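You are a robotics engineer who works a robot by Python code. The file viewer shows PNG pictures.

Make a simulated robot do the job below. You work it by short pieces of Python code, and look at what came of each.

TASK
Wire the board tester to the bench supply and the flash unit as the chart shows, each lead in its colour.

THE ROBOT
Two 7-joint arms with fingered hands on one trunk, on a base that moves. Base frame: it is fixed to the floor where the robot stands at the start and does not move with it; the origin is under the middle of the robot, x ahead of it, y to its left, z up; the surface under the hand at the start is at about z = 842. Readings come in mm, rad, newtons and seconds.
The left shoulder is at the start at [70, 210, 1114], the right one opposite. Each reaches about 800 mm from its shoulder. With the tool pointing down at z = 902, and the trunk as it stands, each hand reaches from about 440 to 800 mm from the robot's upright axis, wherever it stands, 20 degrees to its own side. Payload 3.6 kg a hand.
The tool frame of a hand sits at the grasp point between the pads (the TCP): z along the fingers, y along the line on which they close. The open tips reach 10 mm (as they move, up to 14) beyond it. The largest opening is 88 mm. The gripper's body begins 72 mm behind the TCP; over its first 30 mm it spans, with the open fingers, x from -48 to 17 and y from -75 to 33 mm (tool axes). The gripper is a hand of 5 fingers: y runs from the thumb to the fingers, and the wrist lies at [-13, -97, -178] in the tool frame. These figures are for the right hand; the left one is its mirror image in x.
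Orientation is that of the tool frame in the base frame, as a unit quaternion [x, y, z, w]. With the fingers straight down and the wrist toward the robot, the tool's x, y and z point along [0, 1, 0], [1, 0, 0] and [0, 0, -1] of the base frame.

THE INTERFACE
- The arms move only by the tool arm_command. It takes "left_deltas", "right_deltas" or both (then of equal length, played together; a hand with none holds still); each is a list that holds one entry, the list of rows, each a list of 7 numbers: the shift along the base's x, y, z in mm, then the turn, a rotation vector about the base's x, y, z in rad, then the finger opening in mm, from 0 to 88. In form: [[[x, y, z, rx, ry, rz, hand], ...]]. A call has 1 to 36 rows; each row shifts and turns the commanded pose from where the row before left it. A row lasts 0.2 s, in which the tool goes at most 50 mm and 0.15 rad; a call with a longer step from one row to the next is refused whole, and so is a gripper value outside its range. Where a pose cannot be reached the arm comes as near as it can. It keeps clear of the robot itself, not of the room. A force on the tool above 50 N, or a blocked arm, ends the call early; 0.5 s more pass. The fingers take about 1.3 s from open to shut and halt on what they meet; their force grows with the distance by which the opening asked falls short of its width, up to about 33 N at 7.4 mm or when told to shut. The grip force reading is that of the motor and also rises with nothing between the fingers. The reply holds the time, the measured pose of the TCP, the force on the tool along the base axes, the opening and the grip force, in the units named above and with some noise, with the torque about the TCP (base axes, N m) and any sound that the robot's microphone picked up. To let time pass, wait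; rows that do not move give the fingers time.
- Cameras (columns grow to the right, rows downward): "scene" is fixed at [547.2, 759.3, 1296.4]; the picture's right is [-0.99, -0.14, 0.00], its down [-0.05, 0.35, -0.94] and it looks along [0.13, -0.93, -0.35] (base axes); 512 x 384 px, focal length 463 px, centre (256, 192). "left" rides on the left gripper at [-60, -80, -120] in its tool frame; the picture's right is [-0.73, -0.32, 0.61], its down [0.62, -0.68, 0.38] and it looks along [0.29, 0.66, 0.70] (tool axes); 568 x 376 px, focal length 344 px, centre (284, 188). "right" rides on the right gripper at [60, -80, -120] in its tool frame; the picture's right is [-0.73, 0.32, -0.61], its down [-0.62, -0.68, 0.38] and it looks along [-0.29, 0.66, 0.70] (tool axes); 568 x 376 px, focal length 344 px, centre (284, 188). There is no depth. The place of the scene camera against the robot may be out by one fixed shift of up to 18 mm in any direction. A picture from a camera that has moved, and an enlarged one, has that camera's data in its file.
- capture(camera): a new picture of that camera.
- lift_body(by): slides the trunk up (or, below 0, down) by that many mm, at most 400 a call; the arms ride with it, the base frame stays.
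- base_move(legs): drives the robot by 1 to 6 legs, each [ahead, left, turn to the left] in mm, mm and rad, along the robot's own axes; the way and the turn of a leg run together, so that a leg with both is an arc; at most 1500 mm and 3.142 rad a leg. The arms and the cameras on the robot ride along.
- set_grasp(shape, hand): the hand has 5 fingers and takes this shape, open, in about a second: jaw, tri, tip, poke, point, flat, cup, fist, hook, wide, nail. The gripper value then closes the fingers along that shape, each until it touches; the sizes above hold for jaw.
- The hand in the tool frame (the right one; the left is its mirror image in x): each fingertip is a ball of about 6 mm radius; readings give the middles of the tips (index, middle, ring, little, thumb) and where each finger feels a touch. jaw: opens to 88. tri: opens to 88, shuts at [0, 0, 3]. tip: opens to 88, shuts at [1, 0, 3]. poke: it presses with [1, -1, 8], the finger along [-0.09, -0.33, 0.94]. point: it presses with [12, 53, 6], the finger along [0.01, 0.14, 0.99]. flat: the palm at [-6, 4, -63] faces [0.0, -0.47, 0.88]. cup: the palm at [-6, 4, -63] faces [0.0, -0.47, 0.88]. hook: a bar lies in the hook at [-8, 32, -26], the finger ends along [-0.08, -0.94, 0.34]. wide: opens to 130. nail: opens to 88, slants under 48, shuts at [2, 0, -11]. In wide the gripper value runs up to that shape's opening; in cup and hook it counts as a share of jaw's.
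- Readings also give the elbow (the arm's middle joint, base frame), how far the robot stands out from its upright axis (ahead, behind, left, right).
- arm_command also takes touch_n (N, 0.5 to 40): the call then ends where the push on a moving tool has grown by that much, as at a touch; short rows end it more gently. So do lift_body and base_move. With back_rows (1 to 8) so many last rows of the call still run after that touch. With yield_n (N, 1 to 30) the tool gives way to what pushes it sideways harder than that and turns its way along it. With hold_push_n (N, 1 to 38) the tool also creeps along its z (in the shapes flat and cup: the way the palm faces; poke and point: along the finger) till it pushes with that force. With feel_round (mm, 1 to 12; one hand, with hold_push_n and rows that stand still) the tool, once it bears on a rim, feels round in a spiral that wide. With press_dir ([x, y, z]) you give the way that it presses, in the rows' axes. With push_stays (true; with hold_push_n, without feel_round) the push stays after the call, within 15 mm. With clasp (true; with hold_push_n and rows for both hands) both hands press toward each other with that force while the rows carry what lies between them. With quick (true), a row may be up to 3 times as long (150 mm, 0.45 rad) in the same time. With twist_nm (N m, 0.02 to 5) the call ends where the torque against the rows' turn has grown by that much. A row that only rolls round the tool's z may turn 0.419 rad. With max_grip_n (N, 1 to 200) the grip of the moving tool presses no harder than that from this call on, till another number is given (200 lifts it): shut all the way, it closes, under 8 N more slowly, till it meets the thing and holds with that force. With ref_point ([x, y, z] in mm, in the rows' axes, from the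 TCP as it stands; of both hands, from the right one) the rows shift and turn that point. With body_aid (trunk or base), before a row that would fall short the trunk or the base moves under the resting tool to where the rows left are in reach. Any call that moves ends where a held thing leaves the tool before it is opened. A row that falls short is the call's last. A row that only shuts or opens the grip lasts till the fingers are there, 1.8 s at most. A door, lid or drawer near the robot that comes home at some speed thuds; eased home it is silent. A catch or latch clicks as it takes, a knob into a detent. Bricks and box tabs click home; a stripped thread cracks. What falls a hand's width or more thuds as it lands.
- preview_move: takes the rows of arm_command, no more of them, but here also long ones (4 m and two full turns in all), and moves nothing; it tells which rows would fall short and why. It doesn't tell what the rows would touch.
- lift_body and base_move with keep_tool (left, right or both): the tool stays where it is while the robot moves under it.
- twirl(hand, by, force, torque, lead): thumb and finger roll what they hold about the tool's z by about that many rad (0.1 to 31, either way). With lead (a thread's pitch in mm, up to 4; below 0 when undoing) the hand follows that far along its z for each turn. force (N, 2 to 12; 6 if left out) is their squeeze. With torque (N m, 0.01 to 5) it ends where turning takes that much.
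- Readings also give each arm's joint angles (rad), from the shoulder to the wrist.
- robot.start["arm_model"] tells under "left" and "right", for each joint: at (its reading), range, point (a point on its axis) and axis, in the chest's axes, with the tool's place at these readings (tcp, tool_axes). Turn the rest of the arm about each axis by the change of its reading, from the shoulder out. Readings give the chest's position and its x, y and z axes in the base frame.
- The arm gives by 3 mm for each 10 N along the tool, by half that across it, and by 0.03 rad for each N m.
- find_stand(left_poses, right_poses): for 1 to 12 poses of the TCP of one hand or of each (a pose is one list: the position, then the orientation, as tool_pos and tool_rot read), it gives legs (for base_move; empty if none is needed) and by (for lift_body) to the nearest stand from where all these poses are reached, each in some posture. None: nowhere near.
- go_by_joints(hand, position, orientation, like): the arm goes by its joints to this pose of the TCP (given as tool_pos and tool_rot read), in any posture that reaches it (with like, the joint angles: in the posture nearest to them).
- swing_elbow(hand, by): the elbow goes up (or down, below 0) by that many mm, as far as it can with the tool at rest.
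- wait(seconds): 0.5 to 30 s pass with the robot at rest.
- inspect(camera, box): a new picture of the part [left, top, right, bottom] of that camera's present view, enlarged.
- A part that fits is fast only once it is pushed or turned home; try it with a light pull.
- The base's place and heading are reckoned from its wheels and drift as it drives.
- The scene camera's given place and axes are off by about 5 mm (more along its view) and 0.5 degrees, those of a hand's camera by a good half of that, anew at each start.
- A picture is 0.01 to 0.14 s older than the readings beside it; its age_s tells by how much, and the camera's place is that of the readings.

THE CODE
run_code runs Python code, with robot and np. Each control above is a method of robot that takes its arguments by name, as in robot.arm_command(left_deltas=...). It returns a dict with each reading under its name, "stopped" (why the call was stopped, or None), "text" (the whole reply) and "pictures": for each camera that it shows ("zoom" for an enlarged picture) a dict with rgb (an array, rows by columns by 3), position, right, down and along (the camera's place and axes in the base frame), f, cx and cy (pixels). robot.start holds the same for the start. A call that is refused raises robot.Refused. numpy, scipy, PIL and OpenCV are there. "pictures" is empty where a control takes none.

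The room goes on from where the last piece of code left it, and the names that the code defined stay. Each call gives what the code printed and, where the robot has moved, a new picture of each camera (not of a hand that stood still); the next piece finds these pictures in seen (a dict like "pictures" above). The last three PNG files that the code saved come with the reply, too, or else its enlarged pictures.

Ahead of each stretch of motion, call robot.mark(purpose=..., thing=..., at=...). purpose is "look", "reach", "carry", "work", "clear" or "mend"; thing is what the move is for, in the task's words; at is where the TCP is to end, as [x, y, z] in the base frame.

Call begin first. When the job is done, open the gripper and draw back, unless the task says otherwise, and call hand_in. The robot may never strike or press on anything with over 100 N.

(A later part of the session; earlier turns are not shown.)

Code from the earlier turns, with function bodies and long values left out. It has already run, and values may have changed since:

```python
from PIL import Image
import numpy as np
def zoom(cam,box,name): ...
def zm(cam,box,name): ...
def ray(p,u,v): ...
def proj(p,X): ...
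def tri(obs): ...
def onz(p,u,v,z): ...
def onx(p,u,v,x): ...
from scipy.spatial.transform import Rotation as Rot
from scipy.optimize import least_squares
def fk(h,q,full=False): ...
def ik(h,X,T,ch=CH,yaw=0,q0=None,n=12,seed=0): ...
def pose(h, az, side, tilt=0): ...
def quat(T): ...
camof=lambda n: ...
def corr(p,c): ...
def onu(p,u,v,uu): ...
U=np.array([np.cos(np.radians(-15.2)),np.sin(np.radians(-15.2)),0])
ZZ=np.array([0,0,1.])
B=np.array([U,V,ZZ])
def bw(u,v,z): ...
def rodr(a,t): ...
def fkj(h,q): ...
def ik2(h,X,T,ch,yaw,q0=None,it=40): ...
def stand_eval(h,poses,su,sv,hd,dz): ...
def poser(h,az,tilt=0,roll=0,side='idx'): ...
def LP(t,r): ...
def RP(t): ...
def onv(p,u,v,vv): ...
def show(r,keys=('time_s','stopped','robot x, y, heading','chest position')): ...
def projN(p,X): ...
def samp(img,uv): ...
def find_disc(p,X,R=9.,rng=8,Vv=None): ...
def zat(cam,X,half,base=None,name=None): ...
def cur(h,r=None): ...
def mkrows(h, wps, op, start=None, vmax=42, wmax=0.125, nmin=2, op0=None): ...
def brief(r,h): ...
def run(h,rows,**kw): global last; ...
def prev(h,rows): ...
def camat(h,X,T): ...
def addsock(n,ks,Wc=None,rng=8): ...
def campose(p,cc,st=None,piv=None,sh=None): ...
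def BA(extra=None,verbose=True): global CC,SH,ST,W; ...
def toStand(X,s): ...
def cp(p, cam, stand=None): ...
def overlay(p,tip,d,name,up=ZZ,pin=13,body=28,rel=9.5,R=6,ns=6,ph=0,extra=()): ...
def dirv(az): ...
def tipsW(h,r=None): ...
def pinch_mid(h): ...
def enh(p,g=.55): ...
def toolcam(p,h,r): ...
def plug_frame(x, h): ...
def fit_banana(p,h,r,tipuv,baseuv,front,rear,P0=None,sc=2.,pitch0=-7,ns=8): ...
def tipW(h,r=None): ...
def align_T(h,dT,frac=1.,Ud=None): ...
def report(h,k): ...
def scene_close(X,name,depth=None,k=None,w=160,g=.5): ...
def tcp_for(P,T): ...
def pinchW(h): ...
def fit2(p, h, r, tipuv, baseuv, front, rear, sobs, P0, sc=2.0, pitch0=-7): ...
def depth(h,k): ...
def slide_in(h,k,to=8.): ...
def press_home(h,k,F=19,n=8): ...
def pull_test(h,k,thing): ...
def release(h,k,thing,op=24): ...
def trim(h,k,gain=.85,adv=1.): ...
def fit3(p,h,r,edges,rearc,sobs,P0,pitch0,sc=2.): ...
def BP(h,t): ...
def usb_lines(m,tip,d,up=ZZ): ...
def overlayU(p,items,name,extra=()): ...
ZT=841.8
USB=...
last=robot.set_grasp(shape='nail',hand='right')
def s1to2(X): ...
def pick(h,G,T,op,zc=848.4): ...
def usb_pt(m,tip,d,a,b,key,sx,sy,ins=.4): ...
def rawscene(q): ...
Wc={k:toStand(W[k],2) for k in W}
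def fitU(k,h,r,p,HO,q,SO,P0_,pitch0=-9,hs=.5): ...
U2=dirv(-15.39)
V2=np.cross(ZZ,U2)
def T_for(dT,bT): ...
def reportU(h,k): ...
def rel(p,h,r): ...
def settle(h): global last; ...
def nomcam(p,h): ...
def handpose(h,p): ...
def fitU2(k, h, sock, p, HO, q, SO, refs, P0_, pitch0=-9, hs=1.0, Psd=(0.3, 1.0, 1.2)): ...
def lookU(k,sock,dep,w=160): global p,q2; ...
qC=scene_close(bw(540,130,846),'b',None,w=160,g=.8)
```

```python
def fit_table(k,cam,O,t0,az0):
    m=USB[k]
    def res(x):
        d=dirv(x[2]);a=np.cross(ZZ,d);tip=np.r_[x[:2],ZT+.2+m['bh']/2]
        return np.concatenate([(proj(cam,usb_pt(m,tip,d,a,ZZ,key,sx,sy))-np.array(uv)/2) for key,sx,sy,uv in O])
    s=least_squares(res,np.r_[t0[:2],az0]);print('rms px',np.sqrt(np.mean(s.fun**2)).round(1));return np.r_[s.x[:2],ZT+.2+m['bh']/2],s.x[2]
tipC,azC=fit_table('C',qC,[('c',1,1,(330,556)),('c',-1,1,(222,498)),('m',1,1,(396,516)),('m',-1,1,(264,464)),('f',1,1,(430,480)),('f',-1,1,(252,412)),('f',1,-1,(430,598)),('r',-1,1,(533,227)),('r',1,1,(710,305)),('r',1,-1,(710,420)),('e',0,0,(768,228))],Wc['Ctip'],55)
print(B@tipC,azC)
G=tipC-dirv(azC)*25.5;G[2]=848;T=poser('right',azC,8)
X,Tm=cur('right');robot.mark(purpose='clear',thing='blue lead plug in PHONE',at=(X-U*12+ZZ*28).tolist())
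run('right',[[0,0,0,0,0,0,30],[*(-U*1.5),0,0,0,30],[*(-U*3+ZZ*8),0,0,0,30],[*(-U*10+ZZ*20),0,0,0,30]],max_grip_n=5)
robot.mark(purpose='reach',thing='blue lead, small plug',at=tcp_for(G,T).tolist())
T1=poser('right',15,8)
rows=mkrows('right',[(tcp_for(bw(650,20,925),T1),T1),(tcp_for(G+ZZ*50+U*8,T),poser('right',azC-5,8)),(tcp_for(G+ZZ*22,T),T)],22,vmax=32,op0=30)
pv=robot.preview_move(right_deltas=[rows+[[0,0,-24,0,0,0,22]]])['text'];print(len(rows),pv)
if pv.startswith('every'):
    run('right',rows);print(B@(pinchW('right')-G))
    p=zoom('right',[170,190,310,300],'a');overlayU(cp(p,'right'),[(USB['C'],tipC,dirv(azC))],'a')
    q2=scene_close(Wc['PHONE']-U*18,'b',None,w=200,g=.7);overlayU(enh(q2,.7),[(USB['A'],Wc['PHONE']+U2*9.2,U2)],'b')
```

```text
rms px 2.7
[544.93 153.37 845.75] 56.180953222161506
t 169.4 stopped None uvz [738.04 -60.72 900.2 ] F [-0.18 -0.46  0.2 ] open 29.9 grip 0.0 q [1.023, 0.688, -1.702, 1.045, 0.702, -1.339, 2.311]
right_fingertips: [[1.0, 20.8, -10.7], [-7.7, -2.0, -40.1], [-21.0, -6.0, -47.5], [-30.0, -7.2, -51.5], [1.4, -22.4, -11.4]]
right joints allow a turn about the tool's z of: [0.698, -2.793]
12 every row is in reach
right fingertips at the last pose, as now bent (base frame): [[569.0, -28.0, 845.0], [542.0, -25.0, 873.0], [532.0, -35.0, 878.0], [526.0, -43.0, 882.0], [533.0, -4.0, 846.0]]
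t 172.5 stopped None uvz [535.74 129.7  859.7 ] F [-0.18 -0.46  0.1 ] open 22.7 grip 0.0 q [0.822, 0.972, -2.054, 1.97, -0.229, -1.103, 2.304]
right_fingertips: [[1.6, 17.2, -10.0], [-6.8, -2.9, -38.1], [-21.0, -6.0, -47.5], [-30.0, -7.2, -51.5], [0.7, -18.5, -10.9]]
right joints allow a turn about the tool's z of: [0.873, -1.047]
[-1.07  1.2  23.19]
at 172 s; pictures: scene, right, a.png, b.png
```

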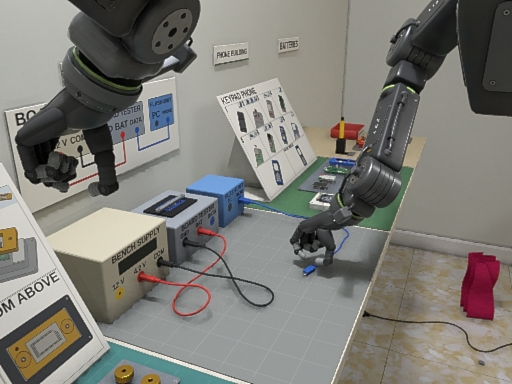

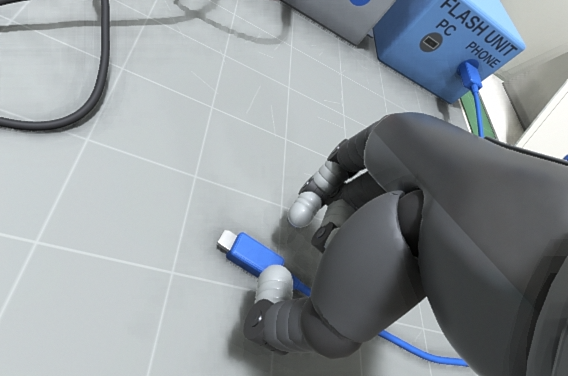

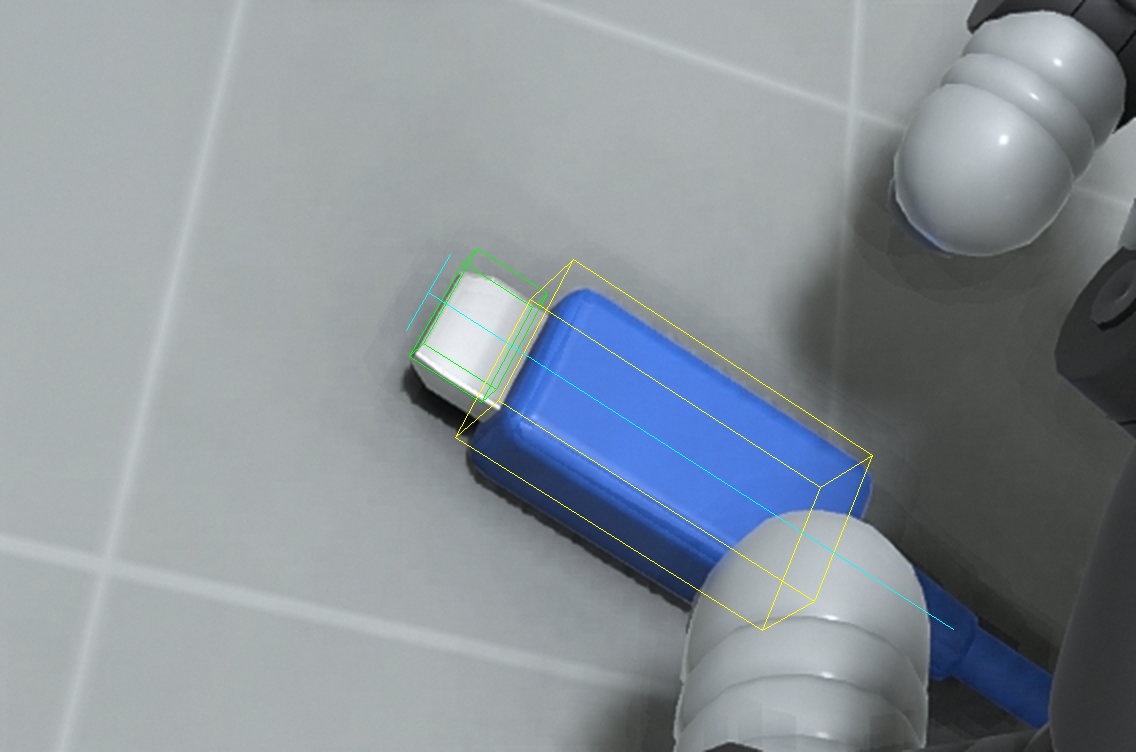

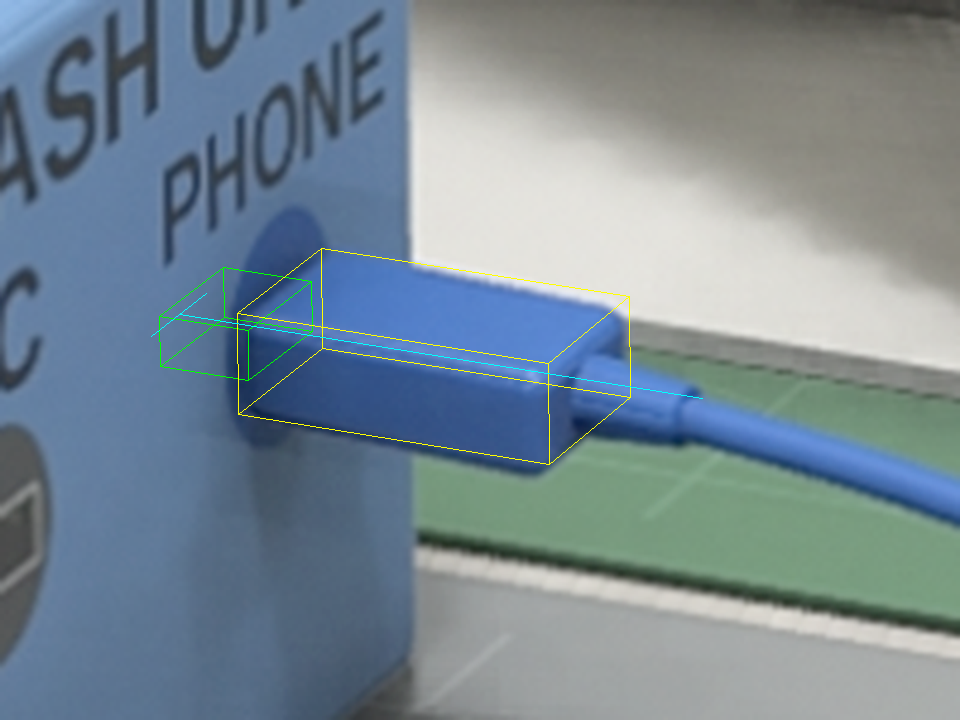

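```python
G=G+dirv(azC+90)*.8-dirv(azC)*.6
ok=pick('right',G,T,22,zc=848)
p0=zoom('right',[195,180,325,290],'b')
t=last.get('right_touch')
if ok and t and t[0] and t[4]:
    robot.mark(purpose='carry',thing='blue lead, small plug to DATA',at=(Wc['DATA']-U*20-ZZ*10).tolist())
    run('right',[[0,0,4,0,0,0,0],[0,0,7,0,0,0,0],[0,0,8,0,0,0,0]])
p=zoom('right',[205,190,320,280],'a');Image.fromarray(enh(p,1.2)['rgb']).resize((1136,752),Image.LANCZOS).save('a.png')
q2=scene_close(pinchW('right')+dirv(azC)*6,'c',None,w=160,g=.8)
```

```text
t 173.5 stopped None uvz [536.46 127.41 838.1 ] F [-0.89 -0.14  0.3 ] open 22.7 grip 0.0 q [0.799, 0.932, -2.07, 1.888, -0.265, -1.073, 2.361]
right_fingertips: [[1.6, 17.2, -10.0], [-6.8, -2.9, -38.1], [-21.0, -6.0, -47.5], [-30.0, -7.2, -51.5], [0.7, -18.5, -10.9]]
right joints allow a turn about the tool's z of: [1.047, -1.047]
  off [ 0.53 -0.82  1.6 ]
t 174.4 stopped None uvz [535.88 128.39 837.  ] F [-0.46  0.18  2.6 ] open 22.6 grip 0.1 q [0.796, 0.927, -2.068, 1.881, -0.265, -1.07, 2.363]
right_mean force: [-0.24, -0.02, 1.0]
right_fingertips: [[1.6, 17.2, -10.0], [-6.8, -2.9, -38.1], [-21.0, -6.0, -47.5], [-30.0, -7.2, -51.5], [0.7, -18.5, -10.9]]
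right_touch: [[1.2, 14.4, -4.7], -, -, -, [-1.8, -12.8, -4.5]]
right joints allow a turn about the tool's z of: [1.047, -1.047]
  off [-0.05  0.16  0.5 ]
t 175.7 stopped None uvz [536.03 127.09 835.9 ] F [-0.34 -1.03  1.  ] open 10.4 grip 4.3 q [0.796, 0.927, -2.068, 1.878, -0.267, -1.07, 2.363]
right_mean force: [0.18, -0.1, 2.57]
right_fingertips: [[2.6, 8.5, -11.1], [-6.7, -3.0, -43.1], [-21.3, -5.7, -49.3], [-30.1, -6.7, -54.0], [1.9, -13.4, -11.5]]
right_touch: [[2.1, 6.0, -9.0], -, -, -, [1.5, -7.9, -12.2]]
right joints allow a turn about the tool's z of: [1.047, -1.047]
t 176.9 stopped None uvz [538.11 127.45 854.5 ] F [-0.02 -0.32  0.3 ] open 9.4 grip 5.0 q [0.817, 0.967, -2.059, 1.953, -0.246, -1.094, 2.323]
right_fingertips: [[2.6, 8.5, -11.1], [-6.2, -1.3, -47.4], [-20.8, -5.0, -54.3], [-31.7, -4.8, -58.4], [1.9, -13.4, -11.5]]
right_touch: [[1.4, 4.6, -10.6], -, -, -, [3.3, -7.0, -11.9]]
right joints allow a turn about the tool's z of: [0.873, -1.047]
at 177 s; pictures: scene, right, b.png, a.png, c.png
```

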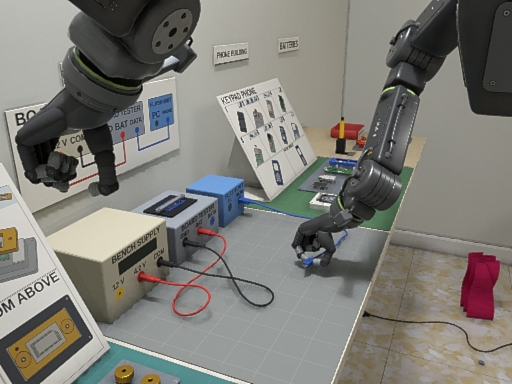

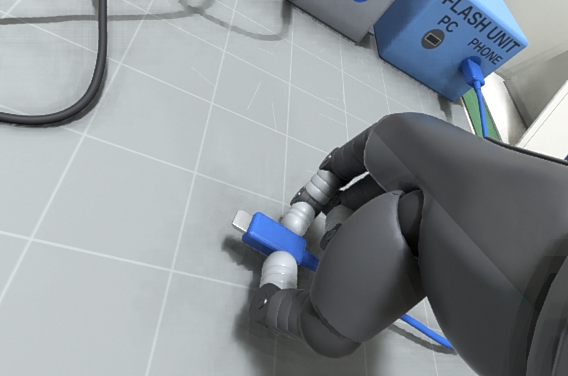

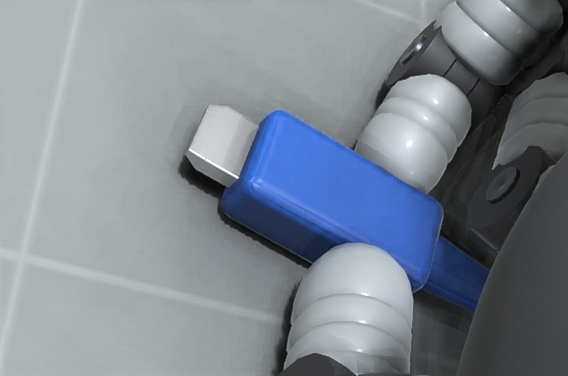

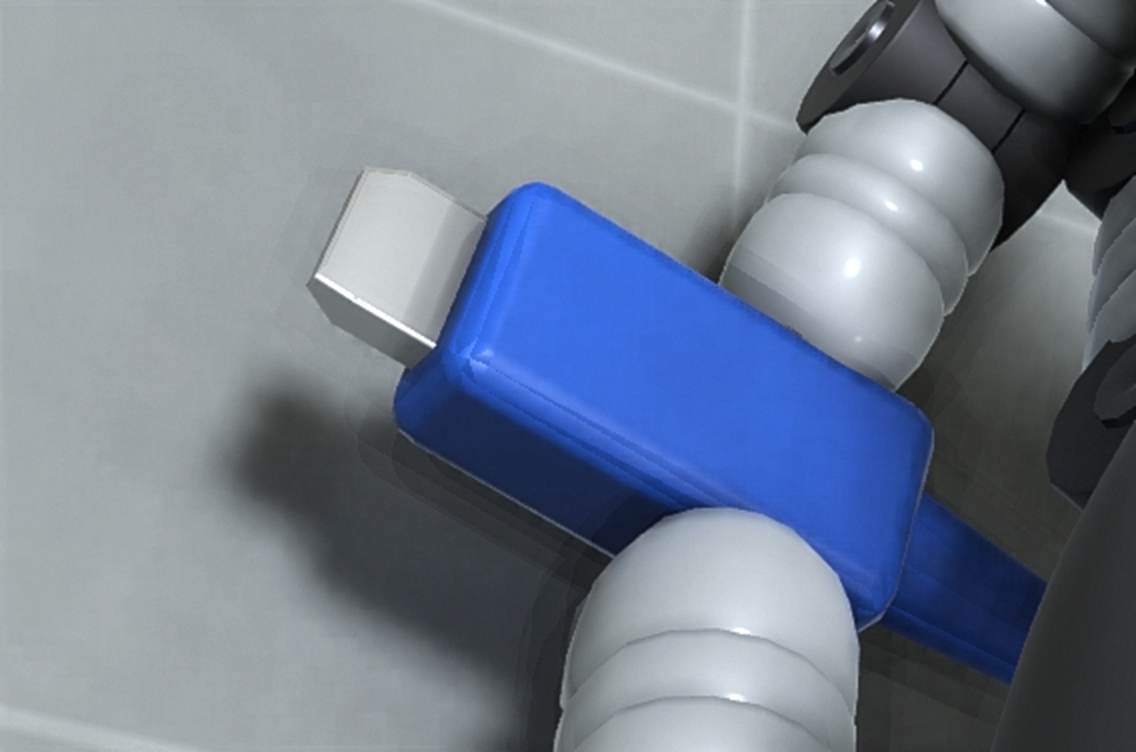

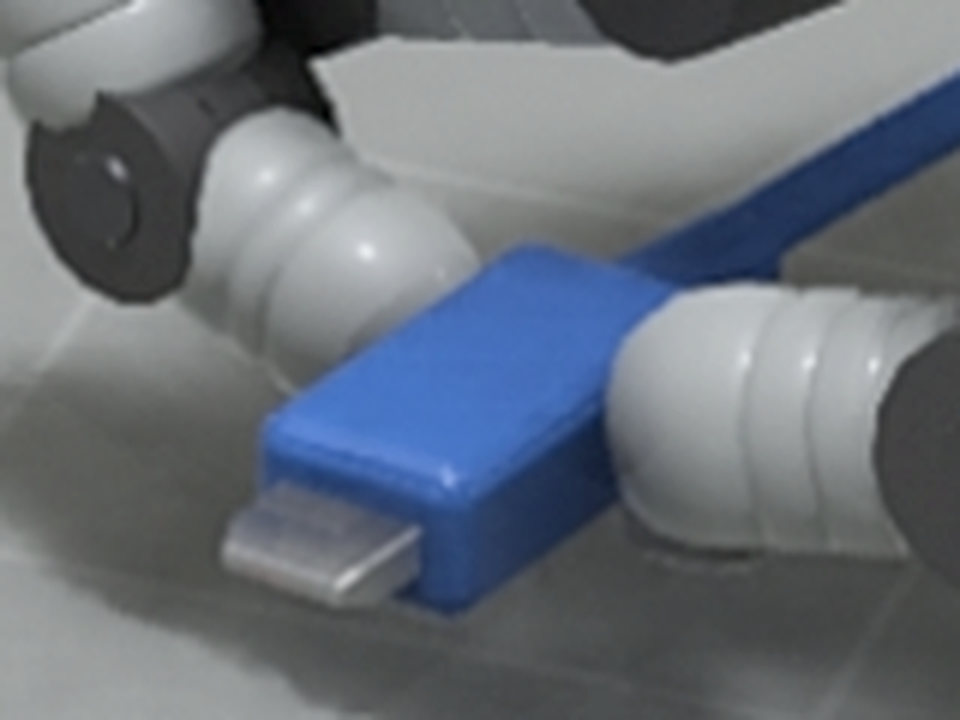

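```python
USB['C']['ch']=2.0
HO=[('c',1,1,(356,301)),('c',-1,1,(409,173)),('c',1,-1,(336,324)),('m',1,1,(435,346)),('m',-1,1,(487,218)),('f',1,1,(472,364)),('f',-1,1,(535,184)),('f',1,-1,(397,418)),('r',-1,1,(932,420)),('r',1,1,(885,612))]
SO=[('c',1,1,(358,566)),('c',-1,1,(243,512)),('m',1,1,(418,528)),('m',-1,1,(282,482)),('f',1,1,(450,488)),('f',-1,1,(265,425)),('f',1,-1,(452,612)),('r',-1,1,(528,243))]
tipT,dT,bT,Xt,Tt=fitU2('C','right','DATA',p,HO,q2,SO,[],np.array([2.3,-1.6,-10.]),pitch0=-8)
T=T_for(dT,bT);Xp=Wc['DATA']-U2*28-T@tipT
T1=poser('right',22,8)
rows=mkrows('right',[(tcp_for(bw(625,100,890),T1),T1),(Xp,T)],0,vmax=27)
pv=robot.preview_move(right_deltas=[rows+[[*(U*40),0,0,0,0]]])['text'];print(len(rows),pv)
if pv.startswith('every row'):
    run('right',rows+[[0,0,0,0,0,0,0]],max_grip_n=18);reportU('right','DATA')
    p=zoom('right',[205,190,320,280],'a');Image.fromarray(enh(p,.8)['rgb']).resize((1136,752),Image.LANCZOS).save('a.png')
    q2=scene_close(Wc['DATA']-U*37,'b',None,w=230,g=.7)
    pz=zat('right',Wc['DATA'],47,base=cp(robot.capture(camera='right')['pictures']['right'],'right'));Image.fromarray(enh(pz,.9)['rgb']).resize((1136,752),Image.LANCZOS).save('c.png');print(2*proj(cp(pz,'right'),Wc['DATA']))
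```

```text
cost 18.8 P [ 2.3   0.37 -8.94] s 25.6 in hand p,y,r [-8.06  3.58  3.08] hand off [-0.43  0.56 -1.17]
tip-socket [-229.78   74.46  -20.18] yaw,pitch,roll [55.38 -0.01  0.65]
13 every row is in reach
right fingertips at the last pose, as now bent (base frame): [[751.0, -129.0, 887.0], [741.0, -112.0, 921.0], [728.0, -105.0, 925.0], [718.0, -101.0, 927.0], [757.0, -108.0, 886.0]]
t 180.7 stopped None uvz [718.54  81.23 873.4 ] F [-0.37 -0.93 -0.6 ] open 6.7 grip 17.8 q [1.098, 0.466, -1.963, 1.173, 0.846, -1.419, 2.78]
right_fingertips: [[3.3, 7.5, -9.8], [-6.9, -2.5, -49.6], [-21.4, -2.8, -54.6], [-30.9, -4.6, -58.2], [0.5, -11.8, -11.7]]
right_touch: [[0.5, 4.8, -7.0], -, -, -, [1.0, -7.4, -8.1]]
right joints allow a turn about the tool's z of: [0.524, -2.269]
tip-socket uvz [-28.44   1.36  -1.19] yaw,pitch,roll [-0.19  0.36 -0.19]
[574.58 383.49]
at 181 s; pictures: scene, right, a.png, b.png, c.png
```

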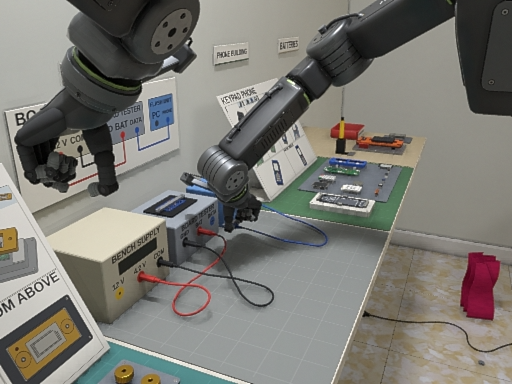

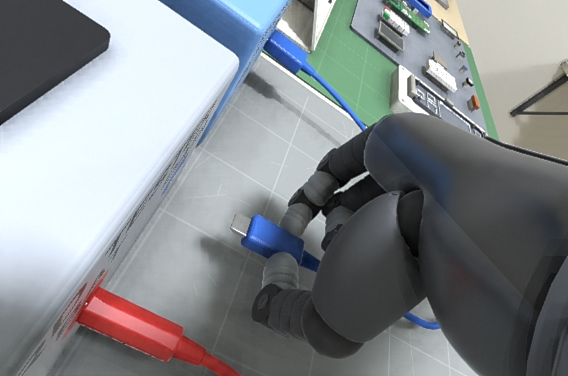

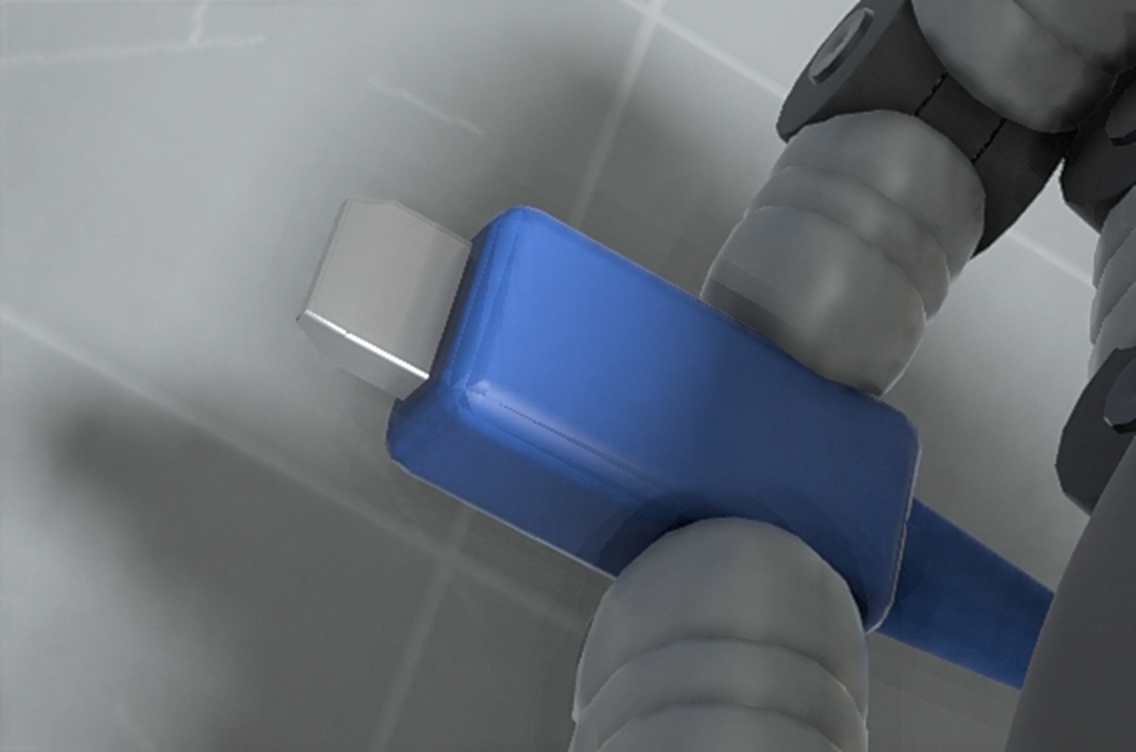

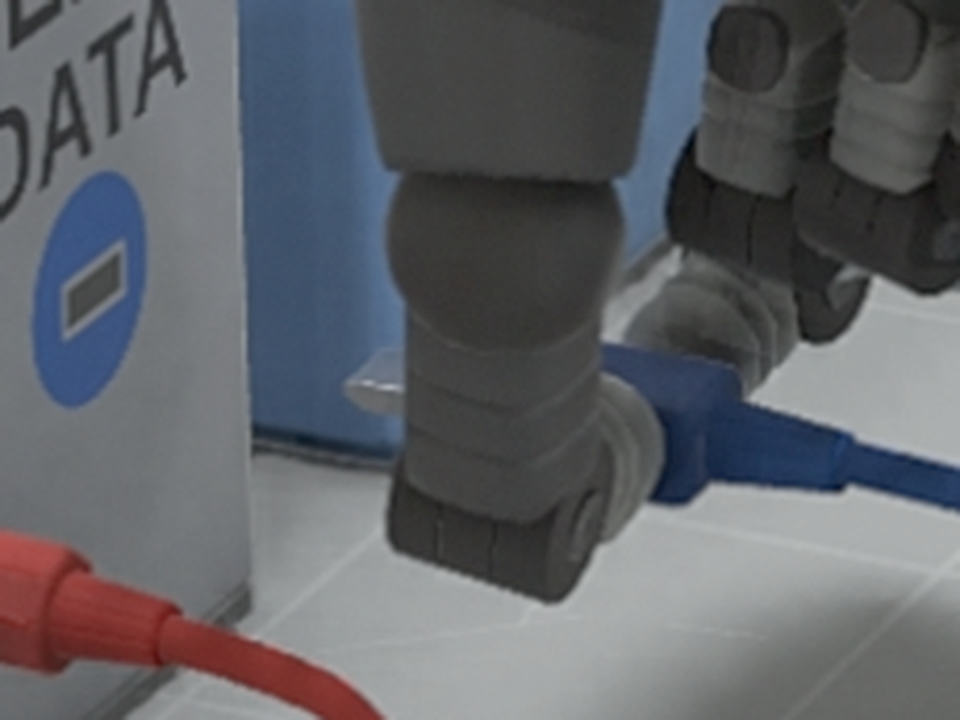

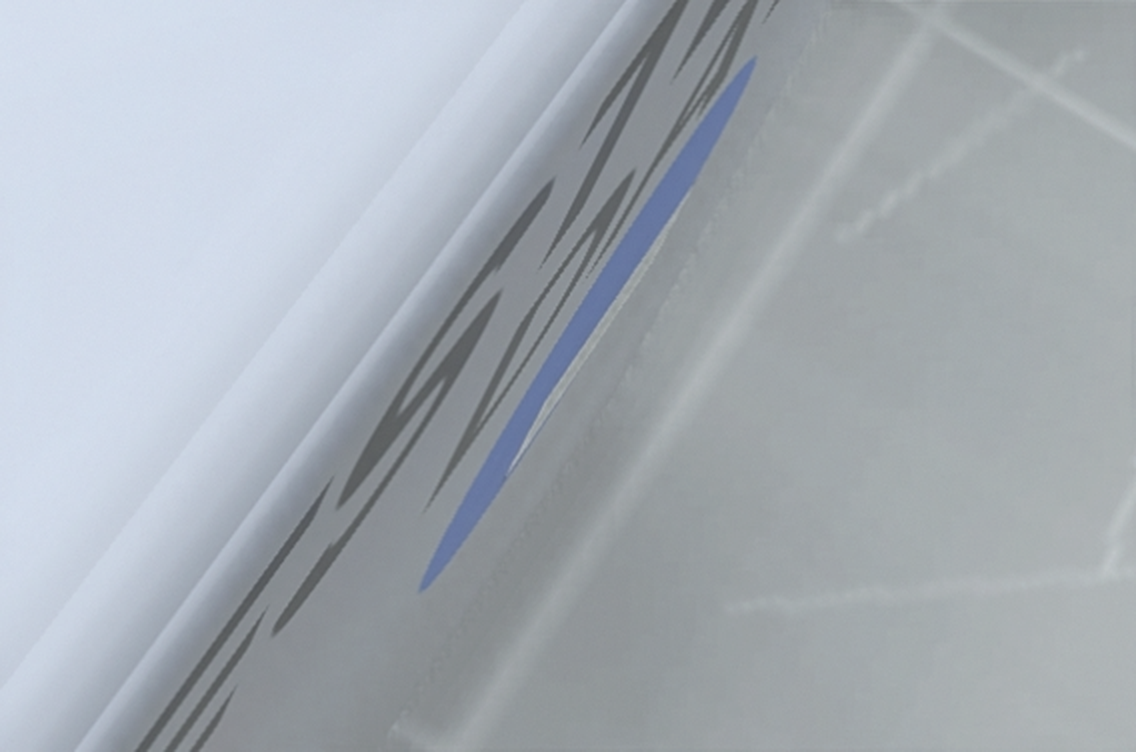

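```python
HO=[('c',1,1,(345,334)),('c',-1,1,(394,203)),('c',1,-1,(326,358)),('m',1,1,(428,377)),('m',-1,1,(470,244)),('f',1,1,(464,396)),('f',-1,1,(522,208)),('f',1,-1,(389,448)),('r',-1,1,(915,428)),('r',1,1,(880,622))]
SO=[('c',1,1,(363,386)),('c',-1,1,(392,350)),('c',1,-1,(364,410)),('r',-1,1,(738,370)),('r',1,-1,(680,504)),('e',0,0,(846,461))]
print('socket scene',2*proj(q2,Wc['DATA']),[B@(onu(q2,u/2,v/2,Wc['DATA']@U)-Wc['DATA']) for u,v in((64,288),(124,240),(126,291),(66,339))])
tipT,dT,bT,Xt,Tt=fitU2('C','right','DATA',p,HO,q2,SO,[(pz,Wc['DATA'],(588,325))],np.array([2.0,-1.,-8.5]),pitch0=-8)
print('true vs commanded',B@(Xt-Xp))
```

```text
socket scene [ 90.48 289.79] [array([-0.  ,  4.71,  2.07]), array([-0.  , -5.87,  2.17]), array([-0.  , -5.88, -2.56]), array([-0.  ,  4.72, -2.61])]
cost 25.0 P [ 2.01 -0.56 -8.83] s 26.0 in hand p,y,r [-7.06  6.51  5.14] hand off [ 0.08  1.42 -0.74]
tip-socket [-28.     5.29  -0.48] yaw,pitch,roll [2.79 1.2  1.46]
true vs commanded [-0.05  3.05 -0.85]
at 181 s; pictures: a.png, b.png
```

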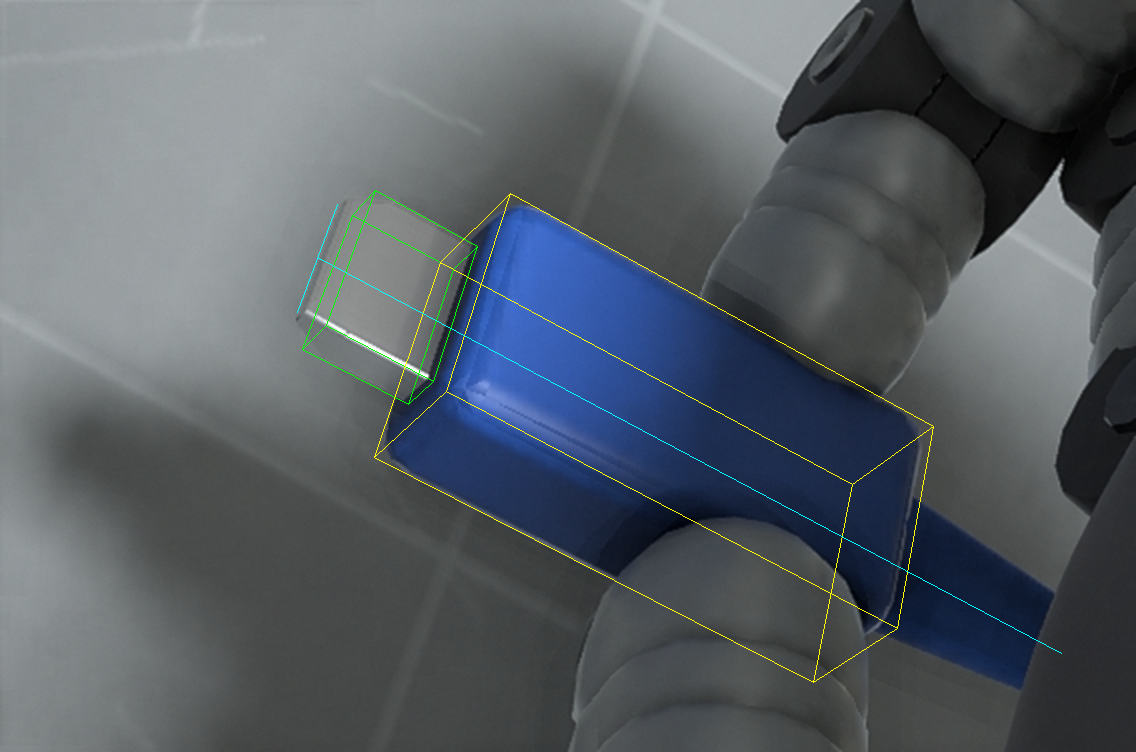

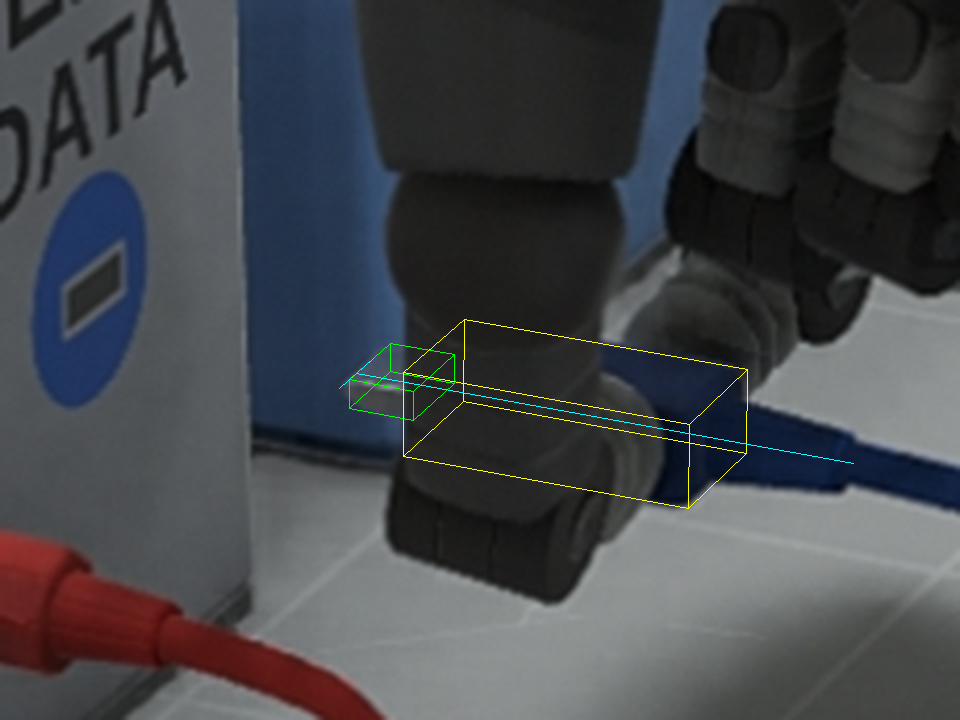

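```python
Tg=T_for(dT,bT);ch=np.array(last['chest position'])
print('elbow now',B@np.array(last['right_elbow']))
for dep in(-25,-3,9):
    Xg=Wc['DATA']+U2*dep-Tg@tipT
    m_,q,j,el=ik2('right',Xg,Tg,ch,-.263,q0=last['right_joint angles']);print(dep,round(m_,2),q,B@el)
Xg=Wc['DATA']-U2*3-Tg@tipT
prev('right',mkrows('right',[(Xg,Tg)],0,start=(Xt,Tt),vmax=7,nmin=3)+[[*(U2*14),0,0,0,0]])
```

```text
elbow now [ 519.75   40.18 1238.6 ]
-25 0.09 [ 1.22  0.36 -2.23  1.09  1.1  -1.33  2.83] [ 545.55   68.18 1258.41]
-3 0.11 [ 1.19  0.31 -2.22  0.94  1.13 -1.3   2.74] [ 547.04   84.17 1251.42]
9 0.12 [ 1.18  0.28 -2.2   0.85  1.15 -1.29  2.68] [ 546.81   94.21 1245.8 ]
every row is in reach
right fingertips at the last pose, as now bent (base frame): [[749.0, -132.0, 887.0], [740.0, -115.0, 923.0], [727.0, -107.0, 926.0], [717.0, -103.0, 930.0], [754.0, -113.0, 887.0]]
at 181 s; pictures: scene
```

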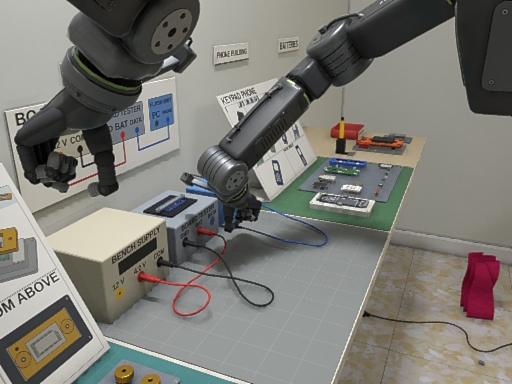

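```python
ref0=zoom('right',[255,25,350,88],'c');Image.fromarray(ref0['rgb']).resize((1136,752),Image.LANCZOS).save('c.png');Xt0,Tt0=Xt.copy(),Tt.copy()
robot.mark(purpose='work',thing='blue lead, small plug into DATA',at=(Wc['DATA']+U2*7-Tg@tipT).tolist())
Tg=Rot.from_rotvec(.85*Rot.from_matrix(Tg@Tt.T).as_rotvec()).as_matrix()@Tt
Xg=Wc['DATA']-U2*4.5-Tg@tipT+V2*.4
run('right',mkrows('right',[(Xg,Tg)],0,start=(Xt,Tt),vmax=8,nmin=3));reportU('right','DATA')
q2=scene_close(Wc['DATA']-U*20,'b',None,w=180,g=.7);overlayU(enh(q2,.8),[(USB['C'],Wc['DATA']-U2*4.5,U2)],'b')
ref1=zoom('right',[285,40,380,103],'a');Image.fromarray(ref1['rgb']).resize((1136,752),Image.LANCZOS).save('a.png')
```

```text
t 182.2 stopped None uvz [740.89  77.15 874.9 ] F [0.55 0.25 0.3 ] open 6.7 grip 17.5 q [1.119, 0.374, -2.005, 0.983, 0.949, -1.389, 2.704]
right_fingertips: [[3.3, 7.5, -9.8], [-6.9, -2.5, -49.6], [-21.4, -2.8, -54.6], [-30.9, -4.6, -58.2], [1.9, -12.5, -11.3]]
right_touch: [[0.7, 5.2, -6.9], -, -, -, [-0.1, -8.5, -8.3]]
right joints allow a turn about the tool's z of: [0.698, -3.491]
tip-socket uvz [-5.69 -1.27 -0.14] yaw,pitch,roll [ 0.55 -0.13  0.12]
at 182 s; pictures: scene, right, c.png, b.png, a.png
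```

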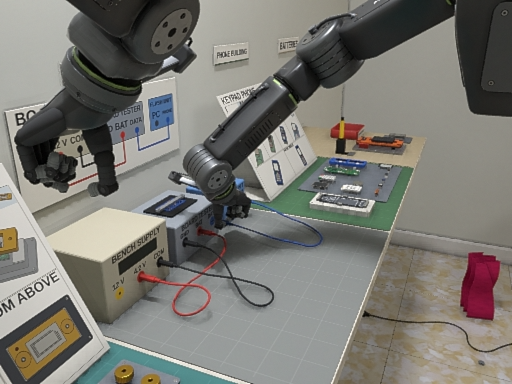

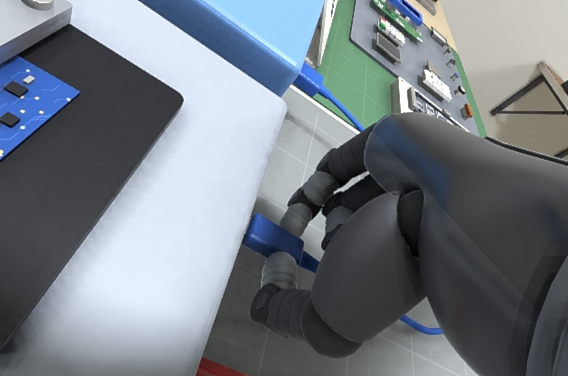

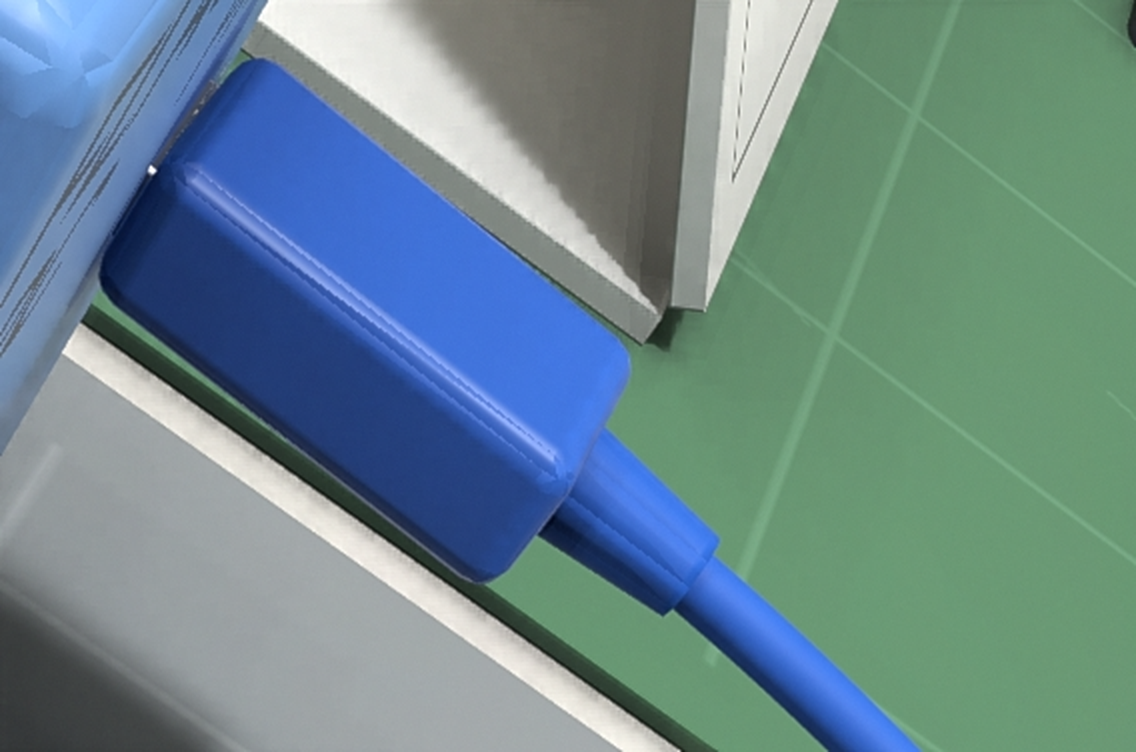

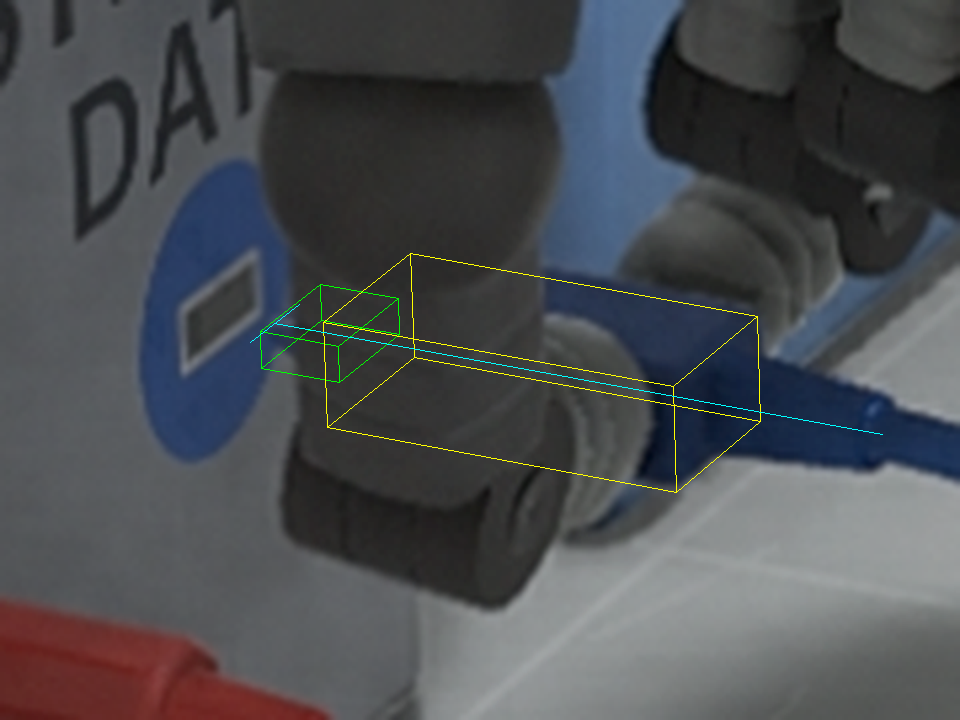

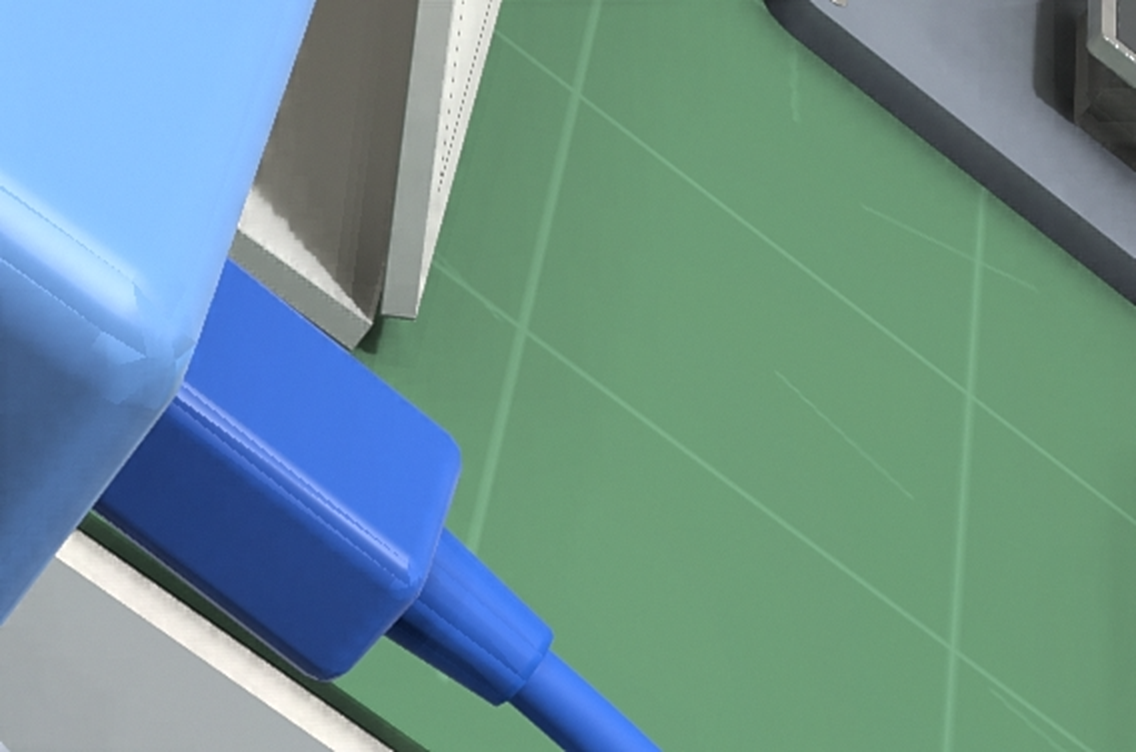

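```python
def wcam(p,h,X,T):
    c=nomcam(p,h);o=dict(c);o['position']=X+T@c['position']
    for k in('right','down','along'):o[k]=T@c[k]
    return o
c0=wcam(ref0,'right',Xt0,Tt0)
Ls=[(onz(c0,693/2,578/2,882.5),(527,672)),(onz(c0,835/2,337/2,842),(526,331)),(onz(c0,917/2,117/2,842),(579,94))]
Xh,Th=handpose('right',ref1)
def res(x):
    c=wcam(ref1,'right',Xh+x[:3],Rot.from_rotvec(x[3:]).as_matrix()@Th)
    return np.concatenate([(proj(c,L)-np.array(uv)/2)/1.2 for L,uv in Ls]+[x[:3]/2,x[3:]/.003])
s=least_squares(res,np.zeros(6));Xt=Xh+s.x[:3];Tt=Rot.from_rotvec(s.x[3:]).as_matrix()@Th
print(s.cost,B@s.x[:3],'tip-socket',B@(Xt+Tt@tipT-Wc['DATA']),'by poses only',B@(Xh+Th@tipT-Wc['DATA']))
p=zoom('right',[205,190,320,280],'a');overlayU(enh(nomcam(p,'right'),.7),[(USB['C'],tipT,dT,bT)],'a')
q3=scene_close(Wc['DATA']-U*5,'b',None,w=80,g=.7)
```

```text
0.4622010055726101 [ 1.08 -0.49 -0.68] tip-socket [-4.89 -1.08 -0.19] by poses only [-5.98 -0.55  0.5 ]
at 182 s; pictures: a.png, b.png
```

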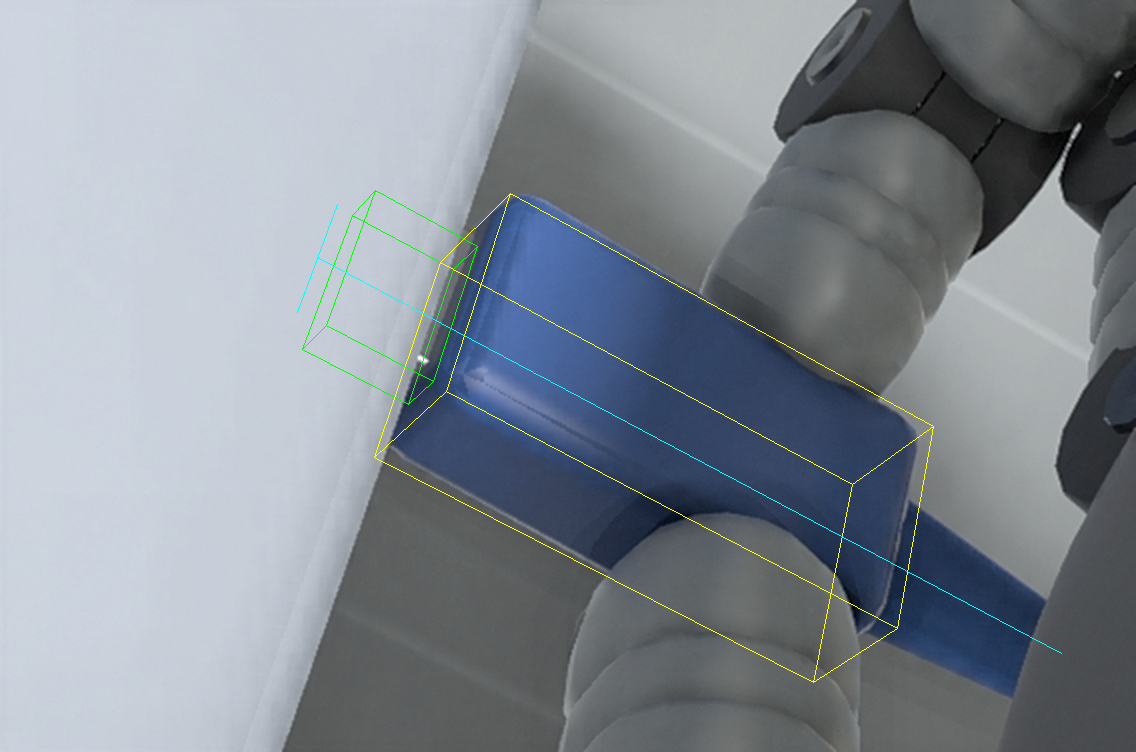

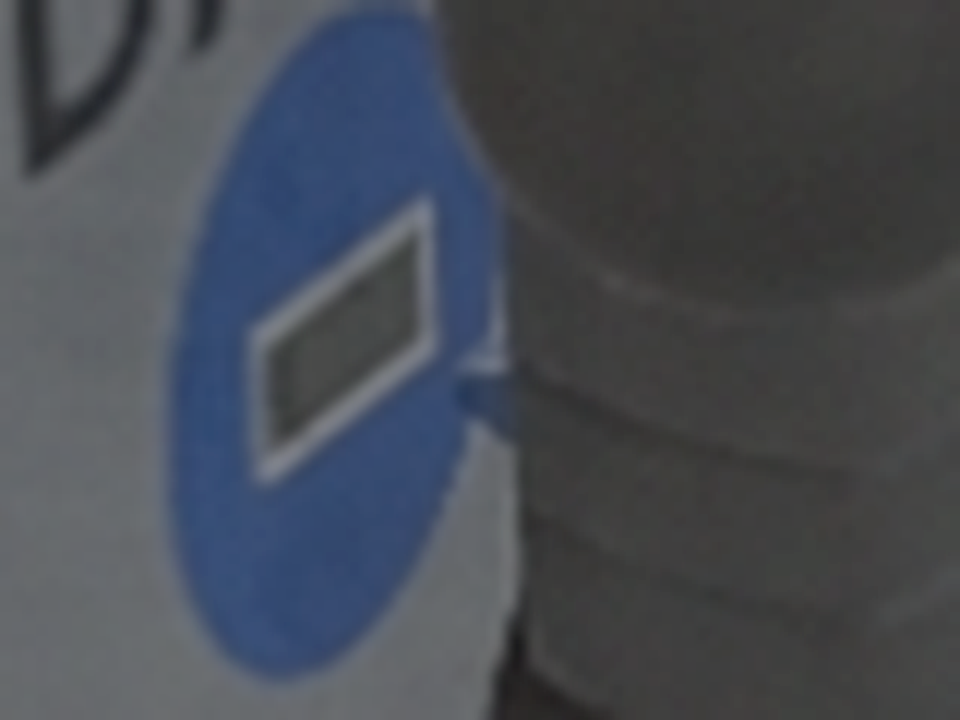

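```python
k_=q2['f']/q3['f'];cv=lambda u,v:(2*((u/2-q3['cx'])*k_+q2['cx']),2*((v/2-q3['cy'])*k_+q2['cy']))
HO=[('m',1,1,(427,362)),('f',1,1,(462,382)),('f',-1,1,(527,197)),('f',1,-1,(389,438)),('r',-1,1,(914,432)),('r',1,1,(873,624))]
SO=[('c',1,1,cv(505,367)),('c',1,-1,cv(510,435)),('r',-1,1,(750,322)),('r',1,-1,(668,490)),('e',0,0,(872,434))]
tipT,dT,bT,Xt,Tt=fitU2('C','right','DATA',p,HO,q2,SO,[(ref1,L,uv) for L,uv in Ls[:1]],np.array([2.0,-.56,-8.83]),pitch0=-7,Psd=(.3,.4,.4))
```

```text
cost 16.6 P [ 1.99 -0.61 -8.71] s 26.2 in hand p,y,r [-6.6   3.54  3.51] hand off [ 1.16  0.31 -0.31]
tip-socket [-4.67 -1.53  0.38] yaw,pitch,roll [-2.35  0.62 -1.19]
at 182 s; pictures: a.png, b.png
```

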